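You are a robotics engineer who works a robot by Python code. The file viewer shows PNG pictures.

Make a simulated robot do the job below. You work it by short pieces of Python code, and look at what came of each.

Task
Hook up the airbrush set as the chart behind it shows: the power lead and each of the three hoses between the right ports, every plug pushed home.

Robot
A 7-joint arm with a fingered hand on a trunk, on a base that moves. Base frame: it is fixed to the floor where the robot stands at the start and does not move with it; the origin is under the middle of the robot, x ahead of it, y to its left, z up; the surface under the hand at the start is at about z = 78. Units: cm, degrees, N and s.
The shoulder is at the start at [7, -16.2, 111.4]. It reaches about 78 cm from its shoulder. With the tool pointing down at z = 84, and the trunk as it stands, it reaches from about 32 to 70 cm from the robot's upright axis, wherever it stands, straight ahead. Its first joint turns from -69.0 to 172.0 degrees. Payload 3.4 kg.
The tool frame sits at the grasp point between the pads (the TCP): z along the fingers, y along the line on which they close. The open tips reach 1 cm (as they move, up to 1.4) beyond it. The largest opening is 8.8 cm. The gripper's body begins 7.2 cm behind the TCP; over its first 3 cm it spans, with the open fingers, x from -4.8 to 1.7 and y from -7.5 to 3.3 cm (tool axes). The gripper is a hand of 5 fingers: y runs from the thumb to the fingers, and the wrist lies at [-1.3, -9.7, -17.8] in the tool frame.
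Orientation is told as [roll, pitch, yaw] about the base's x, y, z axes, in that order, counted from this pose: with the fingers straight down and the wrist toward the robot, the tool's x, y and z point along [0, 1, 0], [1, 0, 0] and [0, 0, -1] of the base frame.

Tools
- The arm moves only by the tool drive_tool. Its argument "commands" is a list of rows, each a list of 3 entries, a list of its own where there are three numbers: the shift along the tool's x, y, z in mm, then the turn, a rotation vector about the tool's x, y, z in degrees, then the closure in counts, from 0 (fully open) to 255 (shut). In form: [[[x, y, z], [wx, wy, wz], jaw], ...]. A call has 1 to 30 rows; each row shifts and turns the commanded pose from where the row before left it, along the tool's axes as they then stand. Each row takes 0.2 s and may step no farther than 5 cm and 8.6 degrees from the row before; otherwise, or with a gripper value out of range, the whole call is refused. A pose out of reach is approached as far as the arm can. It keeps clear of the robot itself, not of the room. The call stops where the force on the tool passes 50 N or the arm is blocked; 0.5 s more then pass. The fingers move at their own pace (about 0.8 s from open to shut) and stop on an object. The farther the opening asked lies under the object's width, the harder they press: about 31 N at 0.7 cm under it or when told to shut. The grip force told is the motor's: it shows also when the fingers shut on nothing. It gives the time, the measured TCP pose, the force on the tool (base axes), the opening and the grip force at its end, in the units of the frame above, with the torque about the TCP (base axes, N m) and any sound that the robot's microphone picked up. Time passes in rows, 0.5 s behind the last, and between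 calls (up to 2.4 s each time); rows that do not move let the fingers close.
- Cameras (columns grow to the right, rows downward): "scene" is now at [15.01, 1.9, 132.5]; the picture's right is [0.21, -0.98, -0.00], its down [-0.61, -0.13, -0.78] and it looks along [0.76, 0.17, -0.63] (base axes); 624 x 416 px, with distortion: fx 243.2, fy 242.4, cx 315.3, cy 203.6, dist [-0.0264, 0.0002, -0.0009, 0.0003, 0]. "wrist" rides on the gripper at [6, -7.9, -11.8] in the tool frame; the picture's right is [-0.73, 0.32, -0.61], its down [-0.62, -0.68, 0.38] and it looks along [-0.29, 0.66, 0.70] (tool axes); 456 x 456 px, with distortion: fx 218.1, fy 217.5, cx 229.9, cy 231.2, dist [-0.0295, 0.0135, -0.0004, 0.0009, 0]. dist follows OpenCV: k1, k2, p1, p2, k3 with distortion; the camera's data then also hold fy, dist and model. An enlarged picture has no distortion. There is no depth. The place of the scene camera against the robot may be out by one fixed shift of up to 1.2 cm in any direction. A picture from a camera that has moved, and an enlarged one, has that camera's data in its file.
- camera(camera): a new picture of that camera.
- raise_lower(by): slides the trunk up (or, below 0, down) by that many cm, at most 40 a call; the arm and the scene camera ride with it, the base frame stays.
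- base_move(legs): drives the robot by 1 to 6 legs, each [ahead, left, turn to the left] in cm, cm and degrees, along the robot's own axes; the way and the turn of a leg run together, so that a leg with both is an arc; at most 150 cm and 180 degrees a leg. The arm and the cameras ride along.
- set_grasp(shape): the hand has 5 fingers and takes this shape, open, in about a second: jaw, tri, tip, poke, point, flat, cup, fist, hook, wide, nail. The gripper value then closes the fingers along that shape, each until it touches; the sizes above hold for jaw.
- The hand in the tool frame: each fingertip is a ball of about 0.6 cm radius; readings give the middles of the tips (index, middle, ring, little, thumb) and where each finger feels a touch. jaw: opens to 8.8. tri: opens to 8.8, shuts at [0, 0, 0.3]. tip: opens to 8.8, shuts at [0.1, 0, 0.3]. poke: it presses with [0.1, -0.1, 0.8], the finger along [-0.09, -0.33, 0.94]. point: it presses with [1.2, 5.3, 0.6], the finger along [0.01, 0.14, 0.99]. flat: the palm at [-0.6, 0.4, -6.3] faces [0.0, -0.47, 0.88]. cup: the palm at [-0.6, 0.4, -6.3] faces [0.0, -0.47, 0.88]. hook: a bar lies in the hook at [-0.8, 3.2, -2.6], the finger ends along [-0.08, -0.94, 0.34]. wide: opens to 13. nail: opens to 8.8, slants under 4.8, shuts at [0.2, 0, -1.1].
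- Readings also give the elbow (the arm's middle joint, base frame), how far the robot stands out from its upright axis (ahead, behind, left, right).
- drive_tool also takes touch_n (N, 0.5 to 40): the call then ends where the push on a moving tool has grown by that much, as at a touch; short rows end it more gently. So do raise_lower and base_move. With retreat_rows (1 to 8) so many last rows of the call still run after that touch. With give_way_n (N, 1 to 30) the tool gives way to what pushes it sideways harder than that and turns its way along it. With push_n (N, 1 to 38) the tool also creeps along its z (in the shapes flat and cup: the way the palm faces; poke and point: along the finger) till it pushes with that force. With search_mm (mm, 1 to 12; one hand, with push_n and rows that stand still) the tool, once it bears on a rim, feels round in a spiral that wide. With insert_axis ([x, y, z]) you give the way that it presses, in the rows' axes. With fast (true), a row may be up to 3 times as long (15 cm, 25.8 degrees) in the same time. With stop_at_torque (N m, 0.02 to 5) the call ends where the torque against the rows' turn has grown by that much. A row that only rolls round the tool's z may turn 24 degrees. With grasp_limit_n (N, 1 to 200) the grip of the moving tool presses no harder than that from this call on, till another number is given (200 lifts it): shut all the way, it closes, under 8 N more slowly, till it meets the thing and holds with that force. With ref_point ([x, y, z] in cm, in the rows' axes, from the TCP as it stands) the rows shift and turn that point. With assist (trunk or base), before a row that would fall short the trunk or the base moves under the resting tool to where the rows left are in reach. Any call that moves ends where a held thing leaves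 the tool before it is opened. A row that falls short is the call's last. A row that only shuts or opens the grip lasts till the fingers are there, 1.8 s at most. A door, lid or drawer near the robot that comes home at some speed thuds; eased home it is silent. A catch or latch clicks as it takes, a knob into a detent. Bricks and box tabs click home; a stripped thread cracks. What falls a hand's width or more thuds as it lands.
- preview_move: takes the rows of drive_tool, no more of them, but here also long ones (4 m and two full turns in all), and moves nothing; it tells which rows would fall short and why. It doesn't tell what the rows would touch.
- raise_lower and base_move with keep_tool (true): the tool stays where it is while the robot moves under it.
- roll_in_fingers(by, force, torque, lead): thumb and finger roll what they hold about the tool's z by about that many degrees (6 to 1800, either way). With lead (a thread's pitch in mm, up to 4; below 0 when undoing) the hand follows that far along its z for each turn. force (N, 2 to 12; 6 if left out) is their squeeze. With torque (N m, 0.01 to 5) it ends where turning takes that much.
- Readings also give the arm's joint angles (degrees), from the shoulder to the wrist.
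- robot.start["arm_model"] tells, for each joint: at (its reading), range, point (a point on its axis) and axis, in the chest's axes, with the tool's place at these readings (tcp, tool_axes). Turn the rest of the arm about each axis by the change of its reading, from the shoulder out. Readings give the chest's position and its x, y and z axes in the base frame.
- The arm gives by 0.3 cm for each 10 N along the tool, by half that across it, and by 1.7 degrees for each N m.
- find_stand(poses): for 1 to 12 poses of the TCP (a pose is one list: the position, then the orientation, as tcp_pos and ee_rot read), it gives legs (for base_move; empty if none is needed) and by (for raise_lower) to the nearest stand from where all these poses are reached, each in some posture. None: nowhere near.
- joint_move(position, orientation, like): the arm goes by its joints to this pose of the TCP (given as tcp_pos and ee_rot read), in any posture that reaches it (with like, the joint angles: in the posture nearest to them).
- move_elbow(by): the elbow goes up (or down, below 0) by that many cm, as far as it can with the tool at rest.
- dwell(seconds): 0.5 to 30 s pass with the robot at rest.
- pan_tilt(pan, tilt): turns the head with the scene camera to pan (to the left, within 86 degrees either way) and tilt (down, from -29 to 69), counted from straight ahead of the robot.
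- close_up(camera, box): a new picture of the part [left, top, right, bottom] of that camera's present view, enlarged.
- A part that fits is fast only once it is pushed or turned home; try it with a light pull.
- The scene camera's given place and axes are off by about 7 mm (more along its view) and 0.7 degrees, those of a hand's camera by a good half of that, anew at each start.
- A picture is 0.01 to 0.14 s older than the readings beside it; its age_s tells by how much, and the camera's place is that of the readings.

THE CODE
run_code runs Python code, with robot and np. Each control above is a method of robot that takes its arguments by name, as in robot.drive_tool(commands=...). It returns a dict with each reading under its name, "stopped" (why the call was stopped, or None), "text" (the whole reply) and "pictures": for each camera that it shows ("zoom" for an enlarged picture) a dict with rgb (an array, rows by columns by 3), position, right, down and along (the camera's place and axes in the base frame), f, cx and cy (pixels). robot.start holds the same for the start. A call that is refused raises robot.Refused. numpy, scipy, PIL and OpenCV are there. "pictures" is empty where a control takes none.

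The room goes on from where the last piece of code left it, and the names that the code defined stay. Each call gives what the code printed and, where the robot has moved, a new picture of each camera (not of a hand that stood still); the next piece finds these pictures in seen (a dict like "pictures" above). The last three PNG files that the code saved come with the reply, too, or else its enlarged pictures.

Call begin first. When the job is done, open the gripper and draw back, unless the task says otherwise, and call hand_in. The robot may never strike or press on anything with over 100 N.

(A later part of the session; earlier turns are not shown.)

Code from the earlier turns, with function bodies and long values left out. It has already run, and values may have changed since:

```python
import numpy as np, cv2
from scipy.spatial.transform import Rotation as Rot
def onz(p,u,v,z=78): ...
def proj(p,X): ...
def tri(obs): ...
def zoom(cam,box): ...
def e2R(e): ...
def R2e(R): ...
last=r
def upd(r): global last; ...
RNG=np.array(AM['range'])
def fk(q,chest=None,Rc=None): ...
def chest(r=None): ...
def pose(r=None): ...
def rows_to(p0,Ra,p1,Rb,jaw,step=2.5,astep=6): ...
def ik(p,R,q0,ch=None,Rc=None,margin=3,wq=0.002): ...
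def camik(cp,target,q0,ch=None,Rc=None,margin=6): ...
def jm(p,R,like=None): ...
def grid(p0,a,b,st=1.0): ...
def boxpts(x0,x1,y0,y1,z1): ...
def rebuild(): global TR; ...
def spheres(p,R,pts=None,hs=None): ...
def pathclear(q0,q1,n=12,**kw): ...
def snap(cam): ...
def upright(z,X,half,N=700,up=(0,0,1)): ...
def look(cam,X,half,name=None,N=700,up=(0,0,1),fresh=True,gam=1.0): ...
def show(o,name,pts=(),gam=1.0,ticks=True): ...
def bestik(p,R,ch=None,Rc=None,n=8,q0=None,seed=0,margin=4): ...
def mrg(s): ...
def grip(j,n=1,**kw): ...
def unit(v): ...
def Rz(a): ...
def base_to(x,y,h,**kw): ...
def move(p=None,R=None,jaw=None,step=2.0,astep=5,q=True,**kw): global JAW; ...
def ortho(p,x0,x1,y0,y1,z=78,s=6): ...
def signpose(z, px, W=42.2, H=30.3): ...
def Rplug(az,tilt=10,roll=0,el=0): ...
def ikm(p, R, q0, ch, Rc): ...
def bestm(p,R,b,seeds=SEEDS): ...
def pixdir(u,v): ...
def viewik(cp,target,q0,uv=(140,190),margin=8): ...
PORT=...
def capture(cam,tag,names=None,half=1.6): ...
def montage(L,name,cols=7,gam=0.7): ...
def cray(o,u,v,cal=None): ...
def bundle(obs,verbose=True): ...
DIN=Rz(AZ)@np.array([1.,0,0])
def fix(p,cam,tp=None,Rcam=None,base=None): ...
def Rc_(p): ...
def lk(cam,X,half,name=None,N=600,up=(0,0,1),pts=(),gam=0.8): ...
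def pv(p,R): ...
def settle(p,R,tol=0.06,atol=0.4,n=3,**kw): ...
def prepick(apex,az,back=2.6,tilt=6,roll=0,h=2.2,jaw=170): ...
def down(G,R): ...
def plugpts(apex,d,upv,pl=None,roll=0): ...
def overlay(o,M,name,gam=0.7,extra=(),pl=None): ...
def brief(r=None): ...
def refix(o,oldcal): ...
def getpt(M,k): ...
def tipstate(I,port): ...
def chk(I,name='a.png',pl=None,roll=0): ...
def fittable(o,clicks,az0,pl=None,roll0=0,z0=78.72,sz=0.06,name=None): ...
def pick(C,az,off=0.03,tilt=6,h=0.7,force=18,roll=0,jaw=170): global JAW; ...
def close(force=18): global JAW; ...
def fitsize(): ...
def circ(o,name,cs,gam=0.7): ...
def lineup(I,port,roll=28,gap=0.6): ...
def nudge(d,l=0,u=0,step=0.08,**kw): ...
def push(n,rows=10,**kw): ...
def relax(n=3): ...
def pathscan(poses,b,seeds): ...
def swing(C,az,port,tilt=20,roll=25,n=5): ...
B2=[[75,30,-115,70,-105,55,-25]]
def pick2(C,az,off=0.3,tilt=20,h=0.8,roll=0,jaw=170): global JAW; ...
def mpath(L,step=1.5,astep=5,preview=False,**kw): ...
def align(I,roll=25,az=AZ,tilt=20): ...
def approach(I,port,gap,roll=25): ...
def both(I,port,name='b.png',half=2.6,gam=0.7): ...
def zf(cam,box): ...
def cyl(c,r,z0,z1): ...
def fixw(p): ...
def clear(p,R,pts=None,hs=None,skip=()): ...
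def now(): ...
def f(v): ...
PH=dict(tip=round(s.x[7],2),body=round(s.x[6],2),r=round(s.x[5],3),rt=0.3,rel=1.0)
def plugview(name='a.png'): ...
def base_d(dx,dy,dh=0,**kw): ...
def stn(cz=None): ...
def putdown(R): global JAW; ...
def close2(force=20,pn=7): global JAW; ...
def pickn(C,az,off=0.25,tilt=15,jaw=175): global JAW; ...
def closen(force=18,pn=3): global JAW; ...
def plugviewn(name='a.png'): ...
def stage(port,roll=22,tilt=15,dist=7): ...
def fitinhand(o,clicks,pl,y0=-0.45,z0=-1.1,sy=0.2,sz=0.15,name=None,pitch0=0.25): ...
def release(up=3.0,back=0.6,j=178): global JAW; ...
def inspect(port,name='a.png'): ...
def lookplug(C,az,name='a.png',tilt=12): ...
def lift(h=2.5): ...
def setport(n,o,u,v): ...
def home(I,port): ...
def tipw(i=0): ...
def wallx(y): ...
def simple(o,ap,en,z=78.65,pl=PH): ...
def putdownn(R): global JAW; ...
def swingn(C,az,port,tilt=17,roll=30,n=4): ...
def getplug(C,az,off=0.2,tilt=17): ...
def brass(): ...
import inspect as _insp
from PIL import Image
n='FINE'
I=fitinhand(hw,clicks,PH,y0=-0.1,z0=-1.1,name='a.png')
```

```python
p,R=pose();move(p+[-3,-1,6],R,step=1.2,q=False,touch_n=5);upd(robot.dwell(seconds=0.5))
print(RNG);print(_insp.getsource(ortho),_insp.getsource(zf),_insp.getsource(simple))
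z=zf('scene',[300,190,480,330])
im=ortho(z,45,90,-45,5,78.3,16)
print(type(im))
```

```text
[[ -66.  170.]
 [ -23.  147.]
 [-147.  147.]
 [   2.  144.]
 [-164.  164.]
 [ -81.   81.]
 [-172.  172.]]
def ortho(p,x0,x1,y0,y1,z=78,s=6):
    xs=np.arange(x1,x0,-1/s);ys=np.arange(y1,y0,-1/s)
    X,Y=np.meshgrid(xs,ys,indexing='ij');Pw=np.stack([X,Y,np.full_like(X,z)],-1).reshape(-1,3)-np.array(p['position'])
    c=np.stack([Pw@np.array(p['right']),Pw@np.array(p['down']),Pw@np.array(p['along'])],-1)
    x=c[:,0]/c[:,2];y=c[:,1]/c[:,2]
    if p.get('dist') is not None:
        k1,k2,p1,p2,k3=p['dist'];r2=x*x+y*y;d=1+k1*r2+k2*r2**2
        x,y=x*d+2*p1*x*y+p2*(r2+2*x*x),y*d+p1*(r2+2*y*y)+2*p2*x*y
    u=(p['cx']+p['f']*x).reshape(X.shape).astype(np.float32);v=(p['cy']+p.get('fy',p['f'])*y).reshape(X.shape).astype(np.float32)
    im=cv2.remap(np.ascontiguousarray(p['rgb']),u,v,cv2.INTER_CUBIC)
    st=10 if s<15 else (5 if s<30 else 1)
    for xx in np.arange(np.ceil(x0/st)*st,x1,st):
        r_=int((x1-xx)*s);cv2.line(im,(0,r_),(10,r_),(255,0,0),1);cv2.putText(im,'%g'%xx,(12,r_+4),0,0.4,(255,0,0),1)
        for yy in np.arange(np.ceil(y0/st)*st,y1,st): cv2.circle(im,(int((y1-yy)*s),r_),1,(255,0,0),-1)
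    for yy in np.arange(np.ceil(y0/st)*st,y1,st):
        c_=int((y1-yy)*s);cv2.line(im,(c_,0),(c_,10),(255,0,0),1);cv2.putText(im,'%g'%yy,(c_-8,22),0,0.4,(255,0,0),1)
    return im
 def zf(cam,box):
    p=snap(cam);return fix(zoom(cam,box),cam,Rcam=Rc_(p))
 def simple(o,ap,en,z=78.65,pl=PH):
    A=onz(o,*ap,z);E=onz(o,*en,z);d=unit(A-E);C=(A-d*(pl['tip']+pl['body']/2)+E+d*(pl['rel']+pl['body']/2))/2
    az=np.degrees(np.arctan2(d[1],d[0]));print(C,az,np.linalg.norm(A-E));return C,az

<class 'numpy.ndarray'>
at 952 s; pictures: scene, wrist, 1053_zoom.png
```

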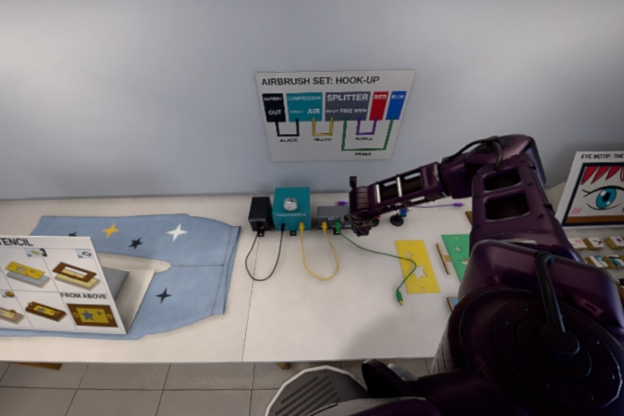

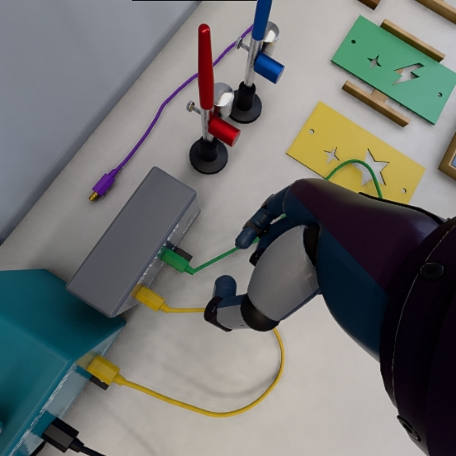

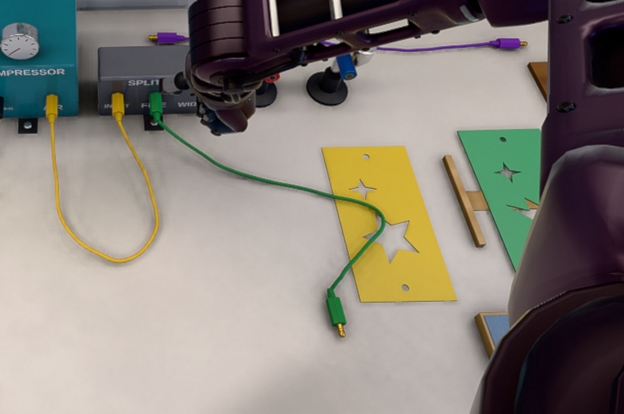

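```python
Image.fromarray(im).save('a.png')
C,az=simple(z,(342,336),(330,288))
if az>0: az-=360
import time
t0=time.time()
for h in (-25,0,25):
  for bx in (0,10,18):
    for by in (-30,-15,0):
      for cz in (120,134):
        o_=bestm([C[0],C[1],77.6],Rplug(az,16,0),(bx,by,h,cz),[[75,30,-115,70,-105,55,-25],[75,30,-115,70,-105,55,100],[65,30,-110,60,70,-55,150],[65,30,-110,60,70,-55,-60]])
        if o_ and o_[0][0]>5: print(h,bx,by,cz,[(a,list(b)) for a,b in o_[:1]], [ (a,list(b)) for a,b in o_[1:] if b[5]*o_[0][1][5]<0][:1])
print(time.time()-t0)
```

```text
[ 54.07 -23.95  78.65] 177.21022660912183 4.806958506110576
-25 10 -15 120 [(14, [np.float64(67.0), np.float64(-7.0), np.float64(-114.0), np.float64(32.0), np.float64(-41.0), np.float64(67.0), np.float64(96.0)])] [(13, [np.float64(66.0), np.float64(-7.0), np.float64(-108.0), np.float64(32.0), np.float64(132.0), np.float64(-68.0), np.float64(-83.0)])]
-25 18 -30 120 [(16, [np.float64(58.0), np.float64(-7.0), np.float64(-101.0), np.float64(65.0), np.float64(103.0), np.float64(-53.0), np.float64(-47.0)])] [(15, [np.float64(60.0), np.float64(-8.0), np.float64(-104.0), np.float64(65.0), np.float64(-73.0), np.float64(50.0), np.float64(132.0)])]
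-25 18 -15 120 [(32, [np.float64(70.0), np.float64(11.0), np.float64(-114.0), np.float64(73.0), np.float64(-55.0), np.float64(49.0), np.float64(113.0)])] [(27, [np.float64(65.0), np.float64(12.0), np.float64(-105.0), np.float64(73.0), np.float64(117.0), np.float64(-54.0), np.float64(-63.0)])]
-25 18 0 120 [(19, [np.float64(73.0), np.float64(22.0), np.float64(-118.0), np.float64(61.0), np.float64(-42.0), np.float64(62.0), np.float64(90.0)])] [(14, [np.float64(67.0), np.float64(24.0), np.float64(-104.0), np.float64(61.0), np.float64(125.0), np.float64(-67.0), np.float64(-85.0)])]
0 10 -30 120 [(35, [np.float64(65.0), np.float64(15.0), np.float64(-102.0), np.float64(64.0), np.float64(-61.0), np.float64(46.0), np.float64(127.0)])] [(31, [np.float64(61.0), np.float64(15.0), np.float64(-95.0), np.float64(64.0), np.float64(111.0), np.float64(-50.0), np.float64(-51.0)])]
0 10 -15 120 [(33, [np.float64(71.0), np.float64(33.0), np.float64(-113.0), np.float64(70.0), np.float64(-44.0), np.float64(48.0), np.float64(106.0)])] [(25, [np.float64(61.0), np.float64(35.0), np.float64(-93.0), np.float64(70.0), np.float64(118.0), np.float64(-56.0), np.float64(-66.0)])]
0 10 0 120 [(18, [np.float64(70.0), np.float64(43.0), np.float64(-116.0), np.float64(57.0), np.float64(-34.0), np.float64(63.0), np.float64(84.0)])] [(14, [np.float64(64.0), np.float64(45.0), np.float64(-101.0), np.float64(56.0), np.float64(134.0), np.float64(-67.0), np.float64(-91.0)])]
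0 18 -30 120 [(35, [np.float64(54.0), np.float64(24.0), np.float64(-91.0), np.float64(88.0), np.float64(90.0), np.float64(-46.0), np.float64(-30.0)])] [(27, [np.float64(71.0), np.float64(20.0), np.float64(-116.0), np.float64(89.0), np.float64(-69.0), np.float64(28.0), np.float64(145.0)])]
0 18 -30 134 [(33, [np.float64(41.0), np.float64(10.0), np.float64(-90.0), np.float64(50.0), np.float64(-75.0), np.float64(42.0), np.float64(114.0)])] [(33, [np.float64(41.0), np.float64(10.0), np.float64(-90.0), np.float64(50.0), np.float64(105.0), np.float64(-42.0), np.float64(-66.0)])]
0 18 -15 120 [(35, [np.float64(68.0), np.float64(44.0), np.float64(-112.0), np.float64(94.0), np.float64(-61.0), np.float64(37.0), np.float64(121.0)])] [(33, [np.float64(55.0), np.float64(46.0), np.float64(-92.0), np.float64(94.0), np.float64(105.0), np.float64(-48.0), np.float64(-52.0)])]
0 18 -15 134 [(39, [np.float64(49.0), np.float64(28.0), np.float64(-108.0), np.float64(57.0), np.float64(-44.0), np.float64(40.0), np.float64(91.0)])] [(35, [np.float64(42.0), np.float64(29.0), np.float64(-92.0), np.float64(57.0), np.float64(118.0), np.float64(-46.0), np.float64(-82.0)])]
0 18 0 120 [(30, [np.float64(69.0), np.float64(58.0), np.float64(-114.0), np.float64(82.0), np.float64(-45.0), np.float64(51.0), np.float64(92.0)])] [(25, [np.float64(58.0), np.float64(59.0), np.float64(-98.0), np.float64(82.0), np.float64(126.0), np.float64(-56.0), np.float64(-83.0)])]
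0 18 0 134 [(24, [np.float64(49.0), np.float64(35.0), np.float64(-113.0), np.float64(39.0), np.float64(-25.0), np.float64(57.0), np.float64(66.0)])] [(20, [np.float64(41.0), np.float64(36.0), np.float64(-90.0), np.float64(39.0), np.float64(133.0), np.float64(-61.0), np.float64(-108.0)])]
25 0 -30 120 [(32, [np.float64(71.0), np.float64(35.0), np.float64(-115.0), np.float64(52.0), np.float64(-26.0), np.float64(47.0), np.float64(104.0)])] [(28, [np.float64(62.0), np.float64(37.0), np.float64(-93.0), np.float64(52.0), np.float64(131.0), np.float64(-53.0), np.float64(-67.0)])]
25 0 -15 120 [(24, [np.float64(67.0), np.float64(52.0), np.float64(-114.0), np.float64(52.0), np.float64(-24.0), np.float64(57.0), np.float64(89.0)])] [(19, [np.float64(55.0), np.float64(53.0), np.float64(-86.0), np.float64(52.0), np.float64(134.0), np.float64(-62.0), np.float64(-82.0)])]
25 10 -30 120 [(37, [np.float64(47.0), np.float64(49.0), np.float64(-78.0), np.float64(87.0), np.float64(102.0), np.float64(-44.0), np.float64(-40.0)])] [(34, [np.float64(53.0), np.float64(50.0), np.float64(-87.0), np.float64(87.0), np.float64(-73.0), np.float64(39.0), np.float64(138.0)])]
25 10 -30 134 [(44, [np.float64(46.0), np.float64(30.0), np.float64(-98.0), np.float64(47.0), np.float64(-37.0), np.float64(37.0), np.float64(96.0)])] [(39, [np.float64(39.0), np.float64(30.0), np.float64(-79.0), np.float64(47.0), np.float64(122.0), np.float64(-42.0), np.float64(-76.0)])]
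25 10 -15 120 [(38, [np.float64(63.0), np.float64(67.0), np.float64(-109.0), np.float64(87.0), np.float64(-41.0), np.float64(38.0), np.float64(102.0)])] [(35, [np.float64(40.0), np.float64(68.0), np.float64(-76.0), np.float64(87.0), np.float64(122.0), np.float64(-46.0), np.float64(-67.0)])]
25 10 -15 134 [(36, [np.float64(43.0), np.float64(45.0), np.float64(-106.0), np.float64(47.0), np.float64(-17.0), np.float64(45.0), np.float64(74.0)])] [(30, [np.float64(30.0), np.float64(45.0), np.float64(-72.0), np.float64(47.0), np.float64(130.0), np.float64(-51.0), np.float64(-94.0)])]
25 10 0 120 [(26, [np.float64(60.0), np.float64(77.0), np.float64(-113.0), np.float64(70.0), np.float64(-24.0), np.float64(55.0), np.float64(75.0)])] [(20, [np.float64(24.0), np.float64(76.0), np.float64(-65.0), np.float64(70.0), np.float64(138.0), np.float64(-61.0), np.float64(-96.0)])]
25 18 -30 120 [(39, [np.float64(38.0), np.float64(54.0), np.float64(-75.0), np.float64(105.0), np.float64(82.0), np.float64(-39.0), np.float64(-21.0)])] [(13, [np.float64(35.0), np.float64(53.0), np.float64(-71.0), np.float64(105.0), np.float64(-99.0), np.float64(41.0), np.float64(159.0)])]
25 18 -30 134 [(53, [np.float64(35.0), np.float64(38.0), np.float64(-88.0), np.float64(72.0), np.float64(111.0), np.float64(-26.0), np.float64(-59.0)])] [(40, [np.float64(46.0), np.float64(37.0), np.float64(-107.0), np.float64(72.0), np.float64(-44.0), np.float64(18.0), np.float64(107.0)])]
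25 18 -15 120 [(38, [np.float64(35.0), np.float64(75.0), np.float64(-82.0), np.float64(106.0), np.float64(115.0), np.float64(-32.0), np.float64(-60.0)])] [(37, [np.float64(58.0), np.float64(75.0), np.float64(-110.0), np.float64(106.0), np.float64(-54.0), np.float64(26.0), np.float64(113.0)])]
25 18 -15 134 [(41, [np.float64(39.0), np.float64(54.0), np.float64(-106.0), np.float64(72.0), np.float64(-20.0), np.float64(27.0), np.float64(74.0)])] [(35, [np.float64(22.0), np.float64(54.0), np.float64(-76.0), np.float64(72.0), np.float64(129.0), np.float64(-34.0), np.float64(-88.0)])]
25 18 0 120 [(38, [np.float64(50.0), np.float64(87.0), np.float64(-109.0), np.float64(90.0), np.float64(-28.0), np.float64(43.0), np.float64(74.0)])] [(22, [np.float64(-20.0), np.float64(85.0), np.float64(-33.0), np.float64(90.0), np.float64(142.0), np.float64(-46.0), np.float64(-99.0)])]
25 18 0 134 [(32, [np.float64(33.0), np.float64(60.0), np.float64(-110.0), np.float64(52.0), np.float64(-0.0), np.float64(49.0), np.float64(49.0)])] [(24, [np.float64(3.0), np.float64(57.0), np.float64(-49.0), np.float64(52.0), np.float64(133.0), np.float64(-57.0), np.float64(-110.0)])]
18.224069833755493
at 952 s; pictures: a.png
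```

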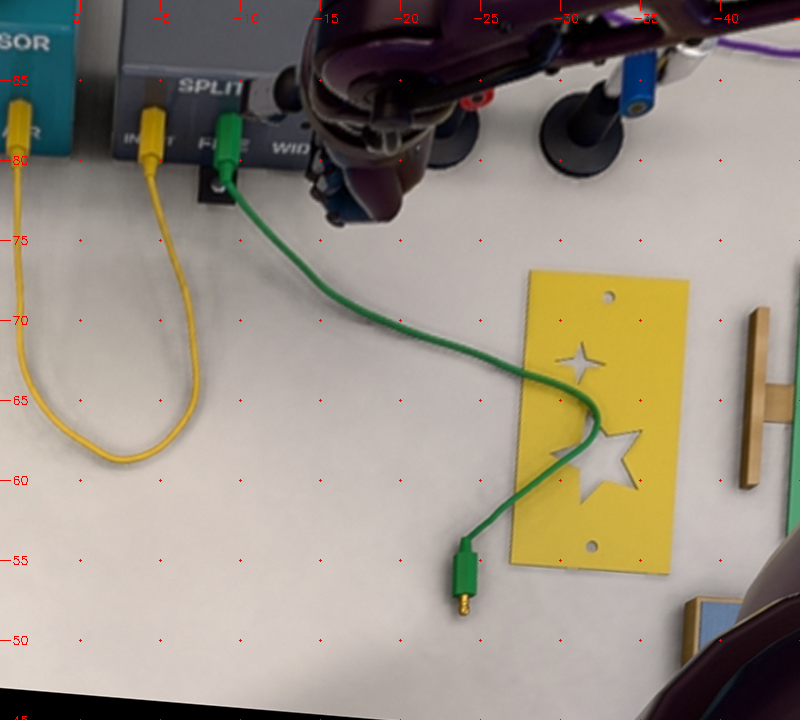

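```python
def lerp(L,k=2):
    out=[L[0]]
    for (p0,R0),(p1,R1) in zip(L[:-1],L[1:]):
        rv=Rot.from_matrix(R0.T@R1).as_rotvec()
        for a in np.arange(1,k+1)/k: out.append((np.array(p0,float)*(1-a)+np.array(p1,float)*a,R0@Rot.from_rotvec(rv*a).as_matrix()))
    return out
LG=[(np.array([C[0],C[1],77.6]),Rplug(az,16,0)),(np.array([50,-18,81.5]),Rplug(-180,16,0)),(np.array([45,-13,81.5]),Rplug(-165,16,0)),(np.array([48,-19,81.5]),Rplug(-120,16,0)),(np.array([54,-25,82]),Rplug(-75,16,5)),(np.array([62,-29,83]),Rplug(-35,16,15)),stage('BLUE',22,16),stage('BLUE',22,16,1.3)]
for b in [(18,-25,25,134),(18,-20,25,134),(14,-25,25,134),(14,-20,25,134),(18,-25,25,140),(14,-25,25,140),(14,-25,35,134),(10,-25,25,134)]:
    r_=pathscan(lerp(LG,2),b,B2)
    print(b,None if r_ is None else (r_[0],[list(map(int,q)) for q in r_[1][::2]]))
```

```text
(18, -25, 25, 134) (12, [[41, 44, -102, 74, -43, 21, 100], [54, 40, -117, 89, -74, 9, 142], [52, 31, -113, 88, -85, 19, 146], [57, 25, -115, 73, -63, 52, 90], [64, 21, -125, 73, -77, 67, 65], [67, 30, -127, 85, -108, 69, 46], [66, 42, -118, 83, -125, 60, 10], [66, 38, -116, 66, -116, 56, -4]])
(18, -20, 25, 134) (13, [[37, 50, -98, 74, -38, 24, 91], [48, 49, -111, 92, -67, 13, 127], [50, 39, -112, 93, -84, 19, 139], [56, 33, -115, 80, -66, 51, 88], [63, 29, -125, 79, -82, 66, 65], [65, 39, -125, 90, -114, 68, 44], [64, 49, -117, 85, -128, 58, 7], [64, 45, -115, 69, -118, 53, -7]])
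(14, -25, 25, 134) (10, [[44, 41, -103, 64, -34, 28, 93], [53, 40, -112, 82, -55, 17, 121], [53, 30, -112, 81, -67, 23, 127], [59, 23, -117, 63, -55, 57, 81], [64, 19, -125, 62, -72, 71, 56], [67, 29, -125, 76, -104, 68, 37], [66, 39, -117, 71, -119, 57, 1], [64, 32, -115, 50, -108, 53, -17]])
(14, -20, 25, 134) (12, [[41, 47, -101, 64, -30, 31, 86], [50, 47, -110, 84, -49, 19, 111], [52, 38, -112, 86, -65, 23, 121], [58, 31, -117, 70, -58, 56, 80], [64, 28, -125, 69, -77, 69, 56], [66, 37, -124, 81, -109, 67, 35], [64, 46, -116, 74, -121, 55, -2], [63, 39, -114, 53, -109, 51, -20]])
(18, -25, 25, 140) (14, [[34, 33, -98, 51, -28, 29, 81], [42, 34, -109, 72, -46, 14, 107], [44, 24, -112, 70, -60, 19, 116], [49, 17, -115, 52, -56, 54, 76], [53, 14, -122, 52, -77, 67, 54], [56, 25, -122, 68, -110, 65, 39], [56, 35, -115, 67, -126, 53, 7], [56, 29, -113, 46, -113, 48, -12]])
(14, -25, 25, 140) None
(14, -25, 35, 134) (14, [[36, 51, -97, 69, -26, 25, 86], [49, 51, -109, 87, -47, 12, 113], [52, 41, -112, 87, -66, 17, 128], [57, 36, -115, 72, -55, 52, 83], [63, 32, -123, 71, -74, 67, 60], [65, 42, -123, 83, -107, 66, 41], [63, 52, -116, 78, -121, 55, 6], [63, 47, -114, 60, -110, 51, -11]])
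(10, -25, 25, 134) (6, [[47, 36, -105, 50, -26, 37, 87], [55, 38, -112, 72, -40, 24, 108], [55, 29, -112, 72, -52, 28, 113], [59, 19, -118, 49, -48, 64, 72], [62, 16, -124, 47, -69, 75, 45], [66, 27, -123, 64, -100, 67, 26], [65, 34, -115, 57, -111, 54, -11], [58, 18, -105, 12, -96, 52, -46]])
at 952 s; pictures: none, as the robot has not moved
```

```python
mpath([((66,-8,90),Rplug(-10,16,22)),((58,-5,89),Rplug(-50,16,8))],step=1.5,touch_n=6)
base_to(17,-20.5,25.7)
upd(robot.raise_lower(by=136-last['chest position'][2]));brief()
Lx=[((54,-23,88),Rplug(-100,14,0)),((55,-24,86),Rplug(-140,14,0)),((57,-24,84),Rplug(az,12,0))]
mpath(Lx,preview=True)
```

```text
t 958.9 tcp [58.04, -4.75, 88.76] rot [15.9, 8.2, -140.2] F [0.4, 0.3, -0.6] w 2.66 ff 0.1 stop None
   q [77.8, 35.7, -129.4, 100.7, -93.3, 74.7, 60.2] elb [61.68, -14.32, 125.25] base [18.28, 0.63, 25.7] chz 132.65
t 961.3 tcp [56.96, -26.32, 88.95] rot [15.9, 8.2, -140.3] F [-0.1, 0.4, -0.1] w 2.66 ff 0.1 stop None
   q [77.8, 35.7, -129.3, 100.7, -93.3, 74.8, 60.1] elb [60.25, -35.48, 125.38] base [17.14, -20.9, 25.5] chz 132.55
t 962.3 tcp [56.78, -26.42, 92.23] rot [15.8, 8.2, -140.3] F [-0.9, 0.3, -0.8] w 2.66 ff 0.1 stop None
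   q [78.0, 35.7, -129.5, 100.9, -93.2, 74.7, 60.1] elb [59.83, -35.6, 128.81] base [17.14, -20.9, 25.5] chz 135.87
every row is in reach
at 962 s; pictures: scene, wrist
```

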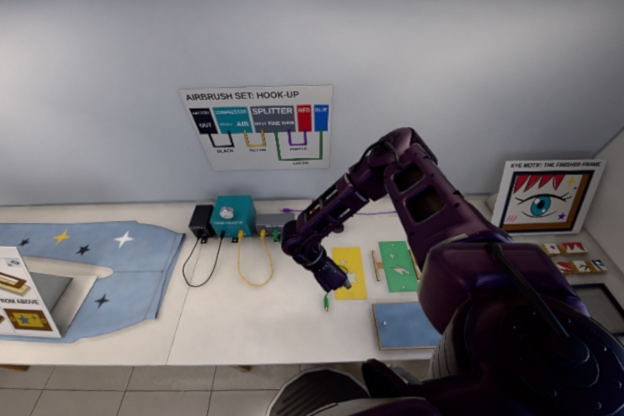

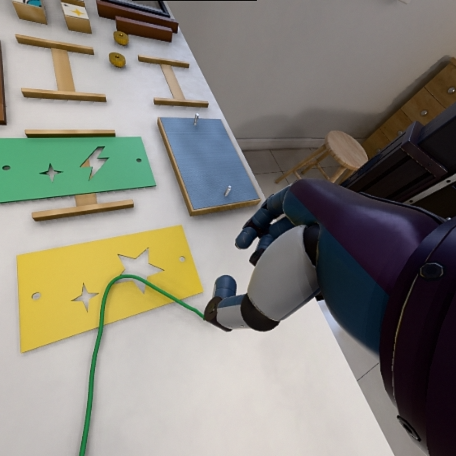

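```python
mpath(Lx,step=1.5,touch_n=6)
tw=lookplug(C,az,'a.png');brief()
```

```text
t 968.7 tcp [56.98, -24.04, 84.04] rot [12.0, -0.2, 87.3] F [0.4, 0.6, 0.1] w 2.66 ff 0.1 stop None
   q [47.1, 55.9, -103.8, 83.2, -44.5, 21.4, 100.4] elb [53.3, -47.28, 122.18] base [17.14, -20.9, 25.5] chz 135.82
t 971.2 tcp [57.18, -24.03, 81.42] rot [12.0, 0.2, 87.0] F [-0.03, -0.1, -0.37] w 2.66 ff 0.0 stop None
   q [42.0, 52.0, -99.5, 75.4, -41.5, 23.5, 95.2] elb [52.6, -46.48, 120.03] base [17.14, -20.9, 25.5] chz 135.82
at 971 s; pictures: scene, wrist, a.png
```

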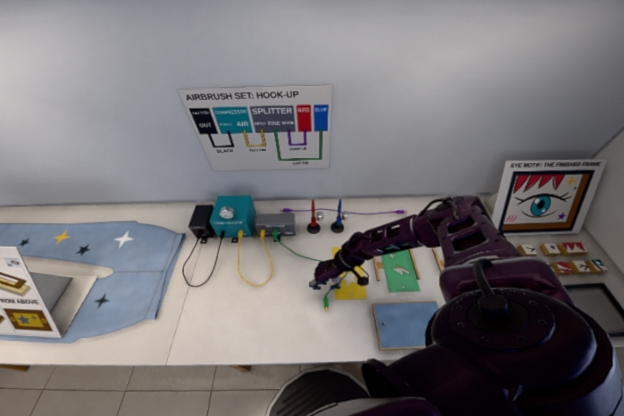

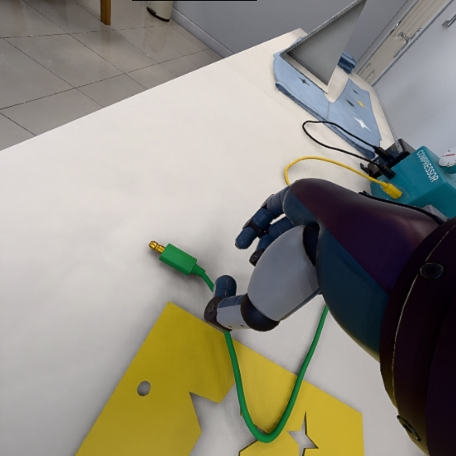

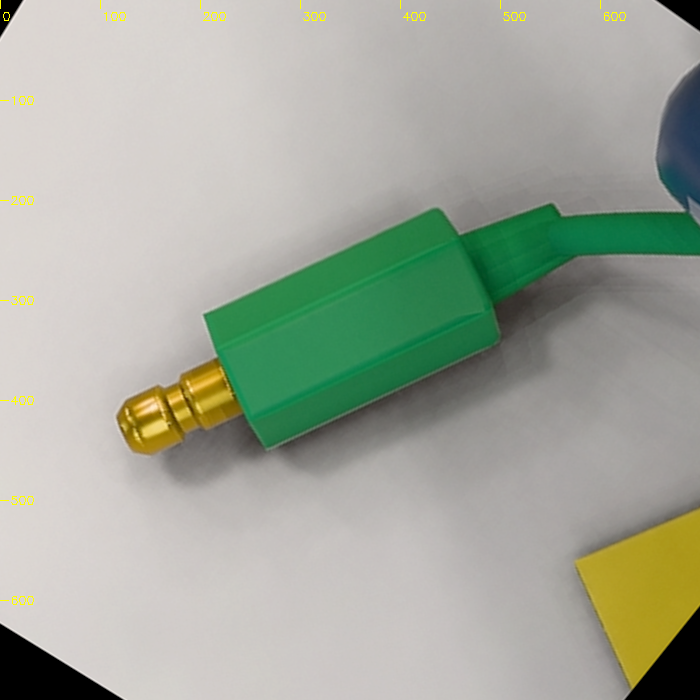

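```python
clicks={'f2':(204,315),'f1':(216,351),'f0':(244,420),'f5':(269,451),'b2':(438,206),'b1':(454,237),'b0':(487,305),'b5':(501,340),'apex':(119,433)}
C,az=fittable(tw,clicks,-183,pl=PH,roll0=30,z0=78.65)
G,R=pickn(C,az,off=0.33,tilt=16,jaw=183)
o=plugviewn('a.png');brief()
```

```text
centre [ 54.18 -23.74  78.65] az,el,roll [-182.29   -1.06   32.34] res 1.2
   err [ 0.16 -0.04  0.52] 0.1 stopped in row 22: the force on the tool changed by as much as was asked; the commanded pose now lies on the row's line, as far along as the tool got
down [ 54.53 -23.6   77.57] err (along,left,up) [-0.22  0.05  0.01] [-0.34, -0.2, 2.61] [[-0.21, 1.52, -0.49], None, None, None, [-0.18, -1.73, -0.5]]
t 979.1 tcp [54.53, -23.6, 77.57] rot [16.0, 0.0, 87.6] F [-0.34, -0.2, 2.61] w 2.48 ff 0.0 stop None
   q [34.8, 45.7, -94.8, 65.5, -37.4, 28.1, 88.7] elb [50.74, -44.6, 116.34] base [17.14, -20.9, 25.5] chz 135.82
    touch : [[-0.21, 1.52, -0.49], None, None, None, [-0.18, -1.73, -0.5]]
at 979 s; pictures: scene, wrist, a.png
```

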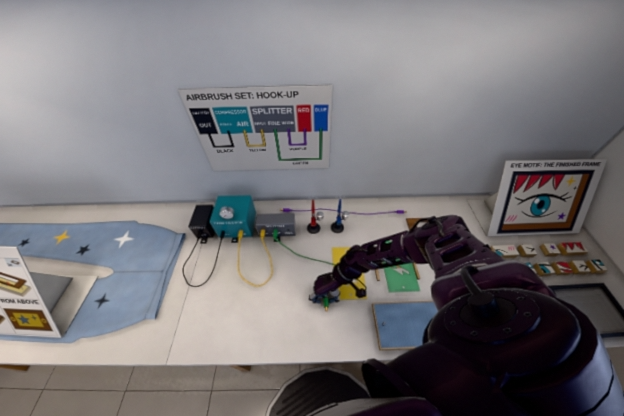

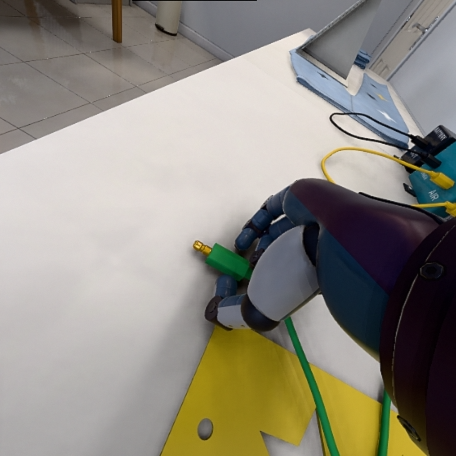

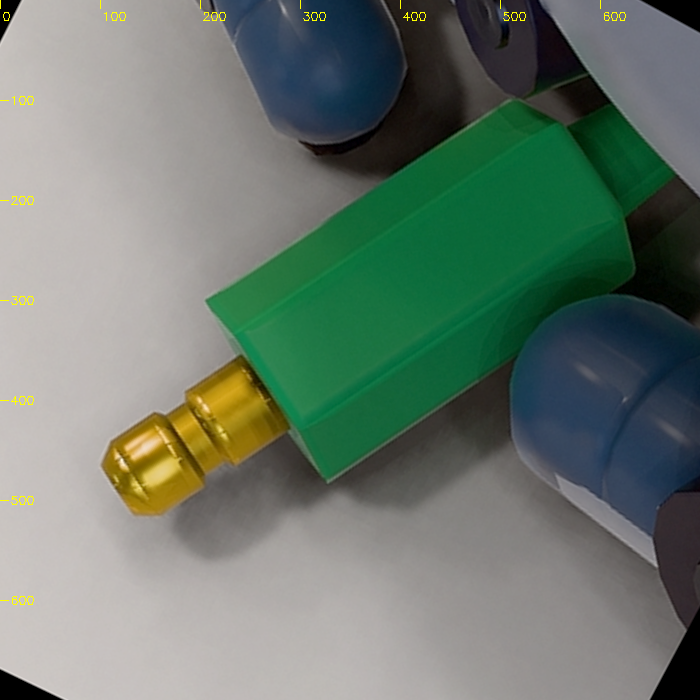

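```python
def closelift():
    closen()
    t=[x for x in last.get('touch',[]) if x]
    ok=last['finger_force']>6.5 and len(t)==2 and max(x[2] for x in t)<-0.93 and last['grip_width']>0.5
    if ok: ok=lift()
    o=plugviewn('a.png');print('ok',ok,last['fingertips']);return ok
closelift()
```

```text
[54.45, -23.65, 77.41] 1.25 5.9 [0.16, -0.27, 2.53] [[0.34, 0.55, -1.27], None, None, None, [0.03, -1.03, -0.98]]
[54.42, -23.61, 77.44] 0.85 9.8 [-0.17, -0.45, 1.9] [[0.33, 0.84, -1.09], [-0.72, -0.16, -4.91], [-2.07, -0.46, -5.47], [-3.08, -0.45, -5.94], [0.16, -1.2, -1.18]] [[0.29, 0.55, -1.27], None, None, None, [0.22, -0.84, -1.16]]
0.79 7.6 [[0.33, 0.38, -1.13], None, None, None, [0.23, -0.92, -1.1]]
ok True [[0.33, 0.84, -1.09], [-0.72, -0.16, -4.91], [-2.07, -0.46, -5.47], [-3.05, -0.45, -6.03], [0.15, -1.28, -1.19]]
at 985 s; pictures: scene, wrist, a.png
```

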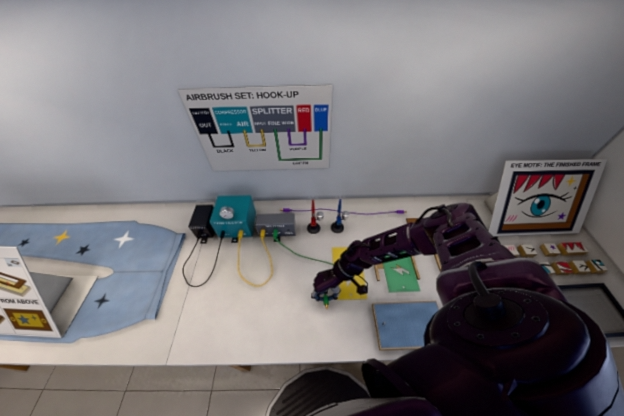

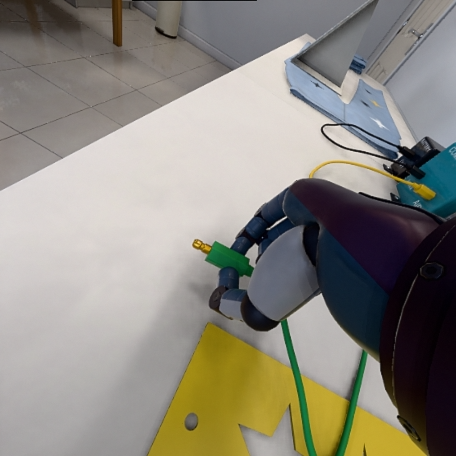

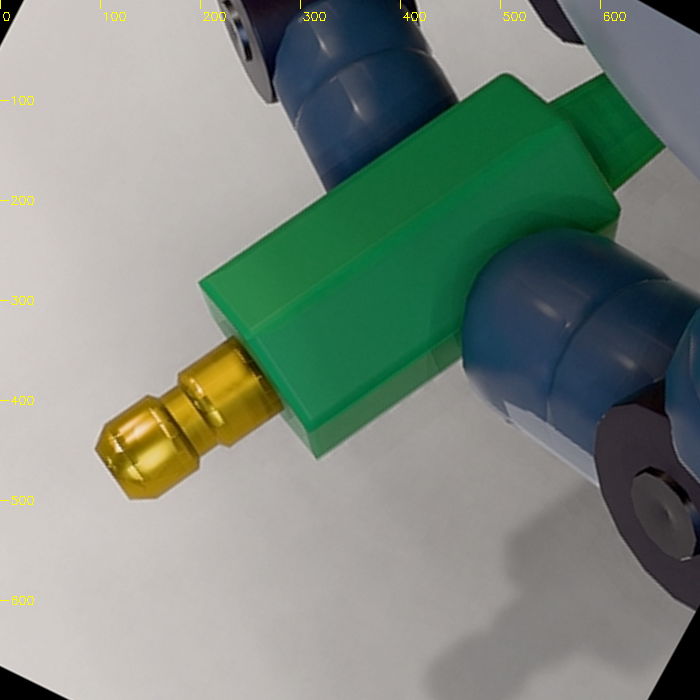

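```python
mpath([((50,-18,80.5),Rplug(-180,16,0)),((45.5,-13,80.5),Rplug(-165,16,0))],step=1,astep=3,touch_n=4);upd(robot.dwell(seconds=0.5))
o=plugviewn('a.png');print(last['mean force'],last['grip_width'],last['finger_force'])
```

```text
t 990.7 tcp [45.32, -13.17, 80.26] rot [16.1, 0.1, 105.1] F [-0.5, -0.4, -0.1] w 0.75 ff 8.5 stop None
   q [53.4, 32.5, -123.3, 82.7, -48.6, 13.0, 109.1] elb [55.56, -36.23, 118.24] base [17.14, -20.9, 25.5] chz 135.93
    touch : [[0.25, 0.42, -1.13], None, None, None, [0.2, -0.93, -1.04]]
[0.03, -0.19, -0.14] 0.75 8.2
at 991 s; pictures: scene, wrist, a.png
```

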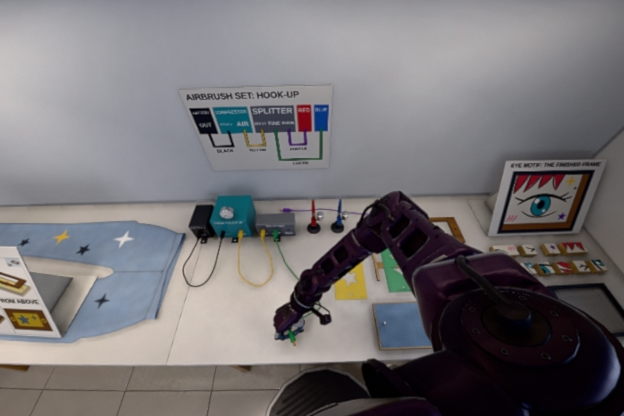

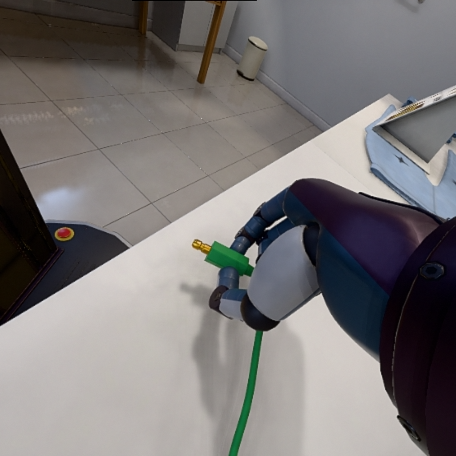

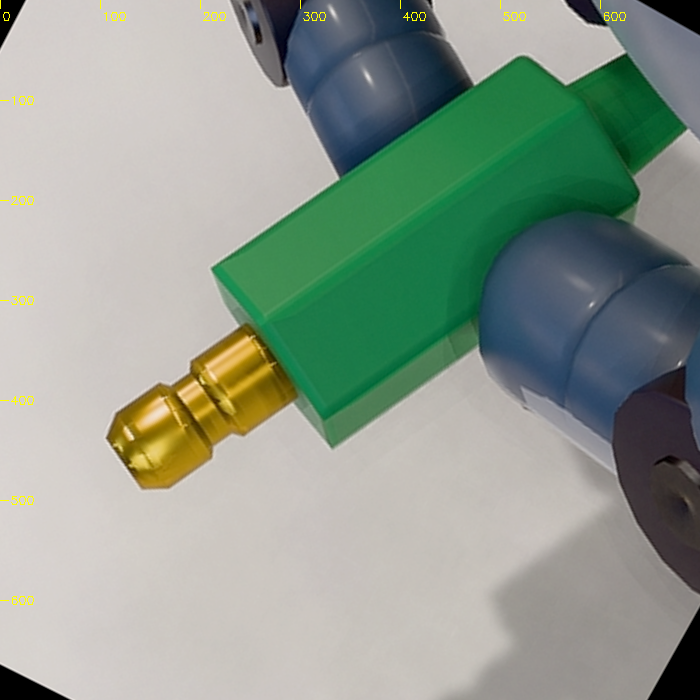

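```python
n='BLUE'
Lx=[((46.5,-19,80.7),Rplug(-120,16,0)),((52,-25,81.2),Rplug(-75,16,5)),((61,-29,82.5),Rplug(-35,16,15)),stage('BLUE',22,16,8)]
mpath(Lx,preview=True)
mpath(Lx[:2],step=1,astep=3,touch_n=4)
if last['grip_width']>0.5 and not last['stopped']:
    mpath(Lx[2:],step=1,astep=3,touch_n=4)
upd(robot.dwell(seconds=0.6))
hw=plugviewn('a.png');pv_=lk('wrist',PORT[n],2,'b.png',N=500,pts=[PORT[n]]);print(last.get('touch'),last['grip_width'],PORT[n])
```

```text
every row is in reach

t 998.4 tcp [52.17, -24.82, 81.25] rot [15.9, 4.8, -164.8] F [-1.5, -0.2, -0.6] w 0.73 ff 7.9 stop None
   q [60.7, 25.9, -127.4, 74.3, -79.5, 62.8, 63.7] elb [56.79, -31.67, 120.03] base [17.14, -20.9, 25.5] chz 135.67
    touch : [[0.28, 0.47, -1.18], None, None, None, [0.11, -0.84, -1.13]]
t 1006.6 tcp [70.03, -30.89, 84.51] rot [16.2, 21.9, -93.6] F [1.0, -0.6, 0.6] w 0.73 ff 8.1 stop None
   q [65.6, 46.2, -123.9, 82.6, -127.0, 53.6, 11.6] elb [57.5, -41.91, 124.85] base [17.14, -20.9, 25.5] chz 135.77
    touch : [[0.33, 0.52, -1.14], None, None, None, [0.06, -0.89, -1.03]]
[[0.27, 0.53, -1.12], None, None, None, [0.17, -0.85, -1.15]] 0.73 [ 77.97 -31.18  85.65]
at 1007 s; pictures: scene, wrist, a.png, b.png
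```

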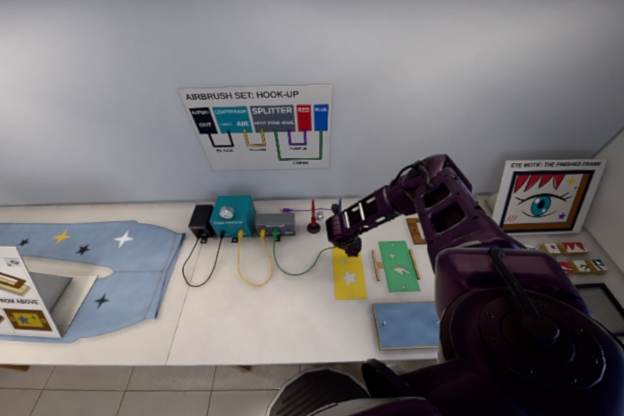

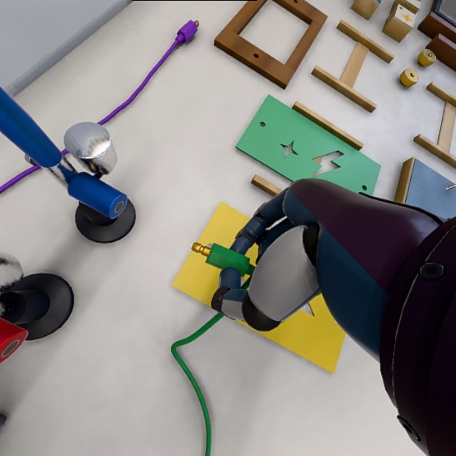

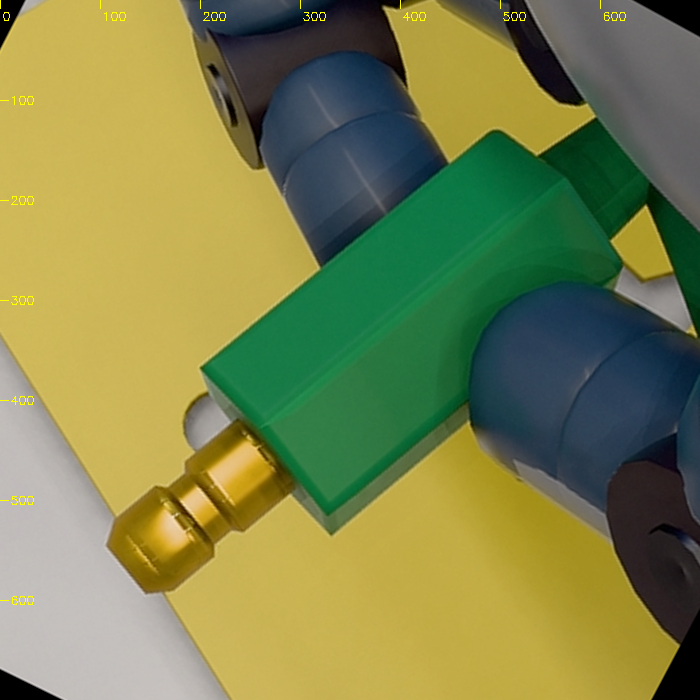

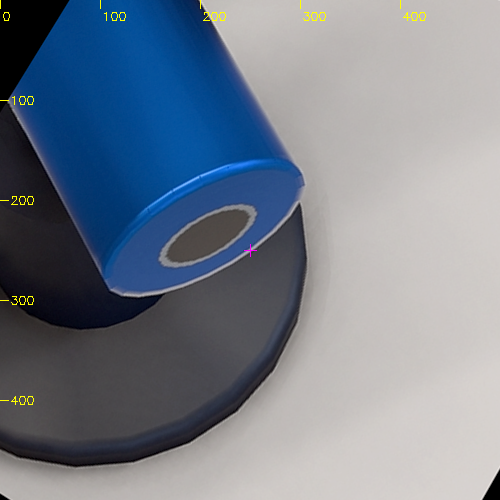

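```python
obsB=[(pv_,208,235)]
r=grip(255,n=3,grasp_limit_n=20);print(r['grip_width'],r['finger_force'],r.get('touch'))
hw=plugviewn('a.png')
mpath([((68,-31,83.0),Rplug(-10,16,2))],step=0.8,astep=3,touch_n=4);upd(robot.dwell(seconds=0.6))
v2=lk('wrist',PORT[n],2,'b.png',N=500,pts=[PORT[n]]);v2r=lk('wrist',PORT['RED'],2,'c.png',N=500,pts=[PORT['RED']])
print(last['grip_width'],last['finger_force'])
```

```text
0.7 8.9 [[0.35, 0.34, -1.13], None, None, None, [0.13, -0.92, -1.11]]
t 1009.7 tcp [68.02, -30.88, 82.95] rot [15.8, 2.1, -100.3] F [-0.6, -0.5, 0.3] w 0.7 ff 8.8 stop None
   q [62.0, 32.0, -124.9, 69.9, -116.9, 72.8, 12.6] elb [57.7, -34.84, 121.62] base [17.14, -20.9, 25.5] chz 135.65
    touch : [[0.21, 0.39, -1.13], None, None, None, [0.06, -0.91, -1.15]]
0.7 9.1
at 1013 s; pictures: scene, wrist, a.png, b.png, c.png
```

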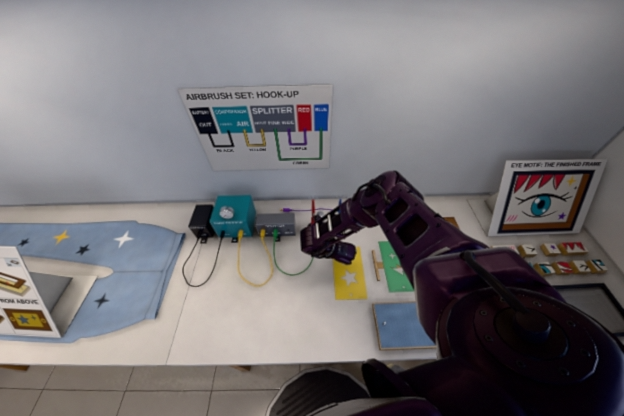

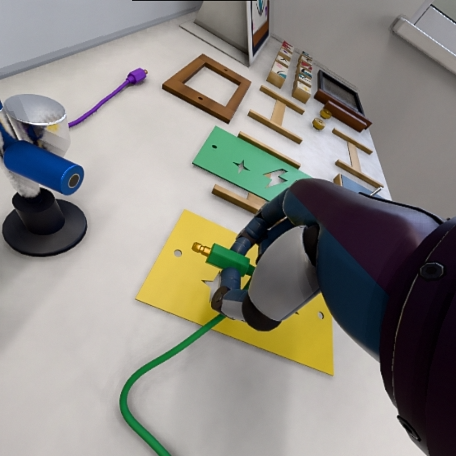

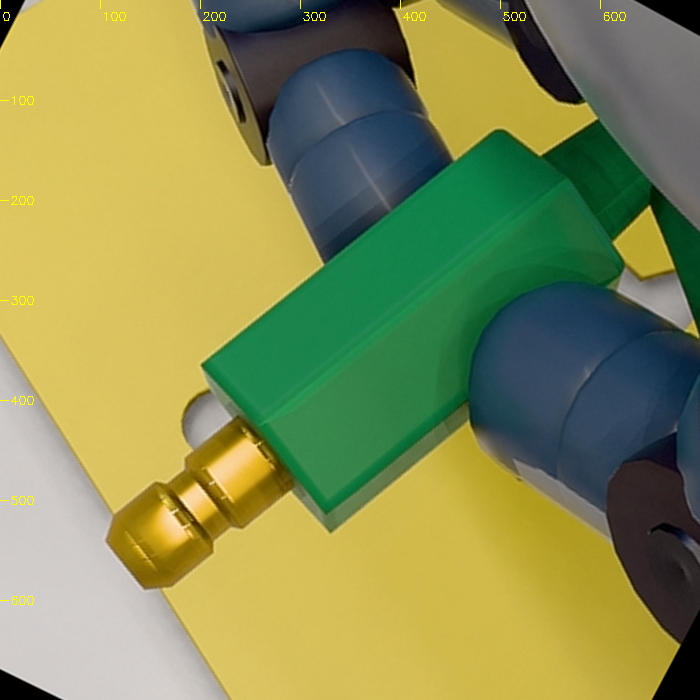

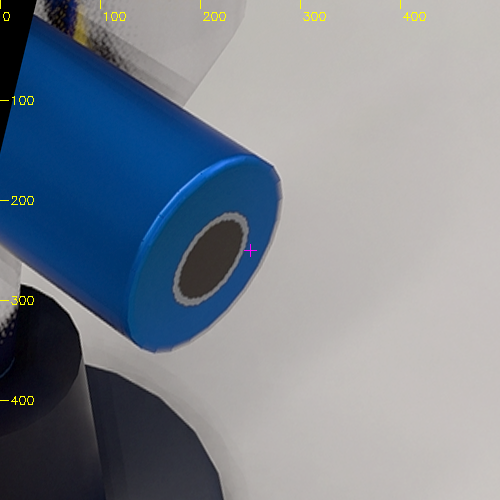

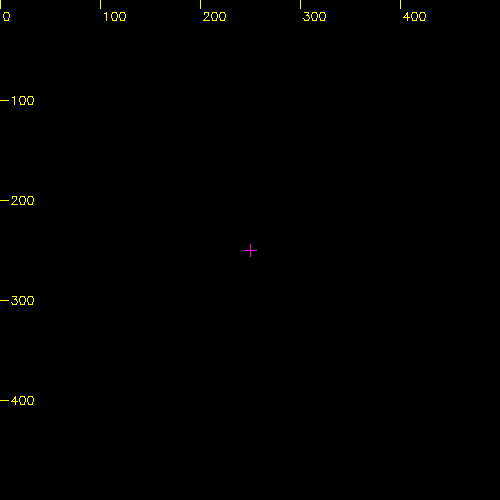

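```python
obsB.append((v2,212,259))
mpath([((71.5,-31,84.3),Rplug(0,20,36))],step=0.8,astep=3,touch_n=4);upd(robot.dwell(seconds=0.6))
v3=lk('wrist',PORT[n]+DIN*1.0,3,'b.png',N=750,up=DIN,pts=[PORT[n],PORT[n]+DIN*3]);hw=plugviewn('a.png')
print(tri(obsB))
```

```text
t 1019.2 tcp [71.49, -30.95, 84.42] rot [19.9, 35.8, -89.7] F [0.3, -0.5, -1.3] w 0.69 ff 8.8 stop None
   q [62.0, 52.8, -120.5, 81.9, -134.3, 36.5, 12.1] elb [56.03, -45.34, 124.85] base [17.14, -20.9, 25.5] chz 135.8
    touch : [[0.26, 0.4, -1.1], None, None, None, [0.13, -0.84, -1.13]]
(array([ 78.27, -31.  ,  85.51]), [0.04, 0.04])
at 1020 s; pictures: scene, wrist, b.png, a.png
```

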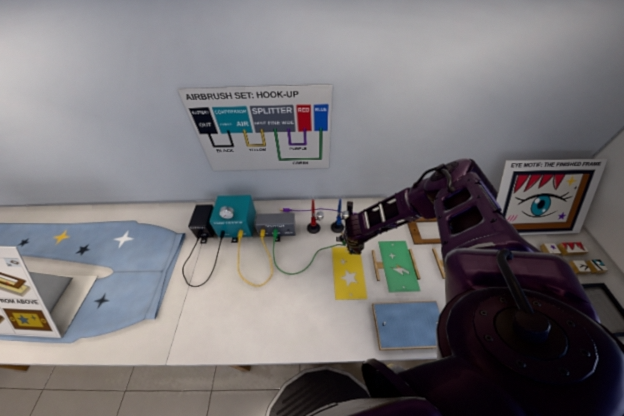

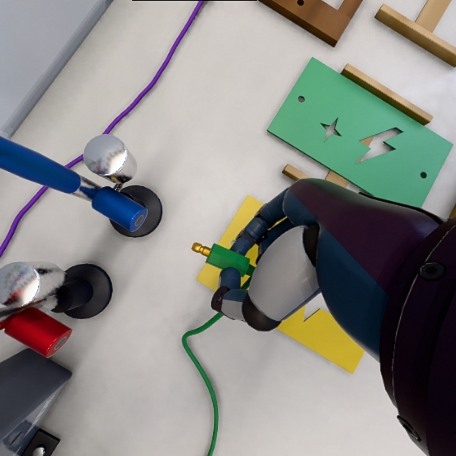

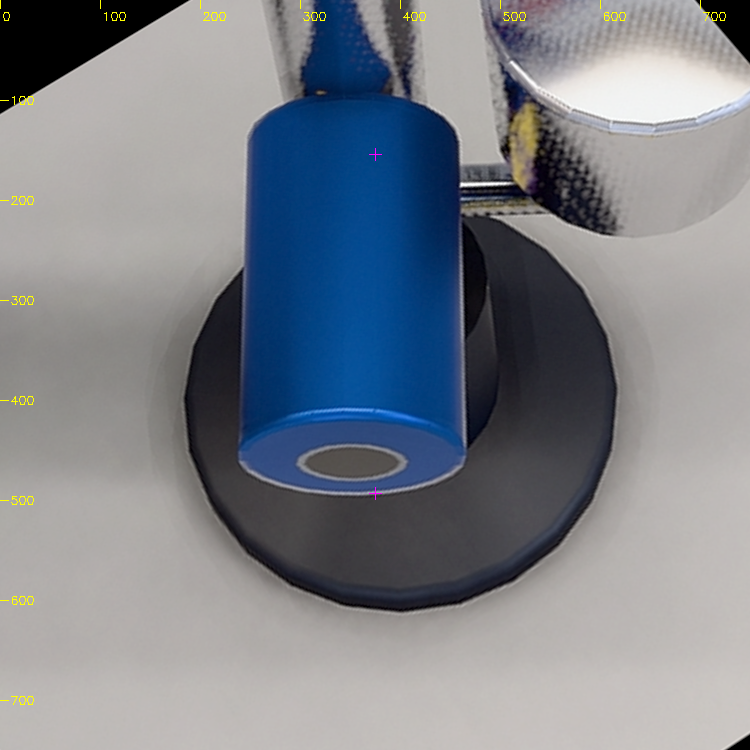

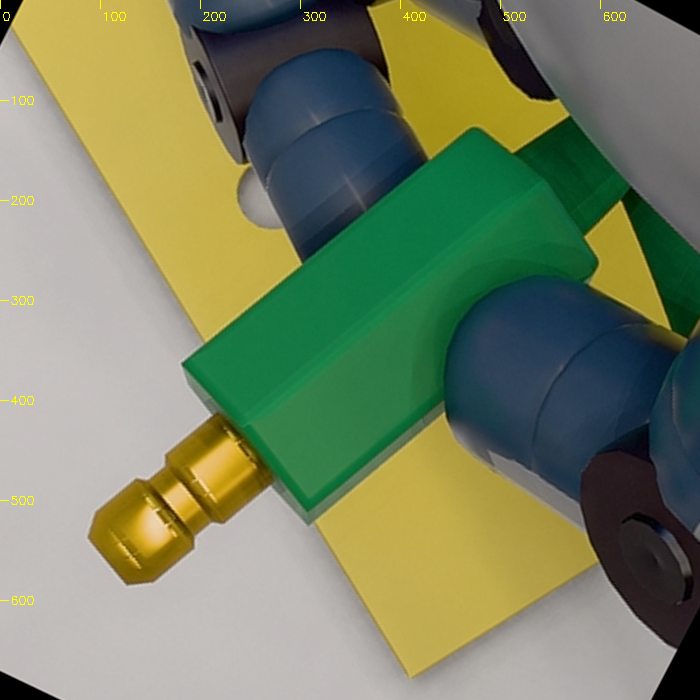

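```python
obsB.append((v3,352,462))
X,res=tri(obsB);print(X,res)
for o,u,v in obsB: print(onz(o,u,v,85.65),onz(o,u,v,85.5))
clicks={'f2':(181,366),'f1':(240,427),'f0':(306,512),'f5':(311,526),'b2':(474,125),'b1':(546,177),'b0':(600,264),'apex':(104,560)}
I=fitinhand(hw,clicks,PH,y0=-0.25,z0=-1.1,name='a.png');print(I)
```

```text
[ 78.28 -31.01  85.49] [0.04, 0.05, 0.02]
[ 78.25 -30.96  85.65] [ 78.31 -30.99  85.5 ]
[ 78.14 -30.91  85.65] [ 78.23 -31.01  85.5 ]
[ 78.24 -31.02  85.65] [ 78.3  -31.01  85.5 ]
F [ 1.97 -0.41 -0.42] grip from front 1.83 yaw,pitch [-5.41 18.93] roll 7.4 c [-0.25 -1.02] res 1.6
{'F': array([ 1.97, -0.41, -0.42]), 'd': array([ 0.94, -0.09,  0.32]), 'apex': array([ 3.16, -0.52, -0.02])}
at 1020 s; pictures: a.png
```

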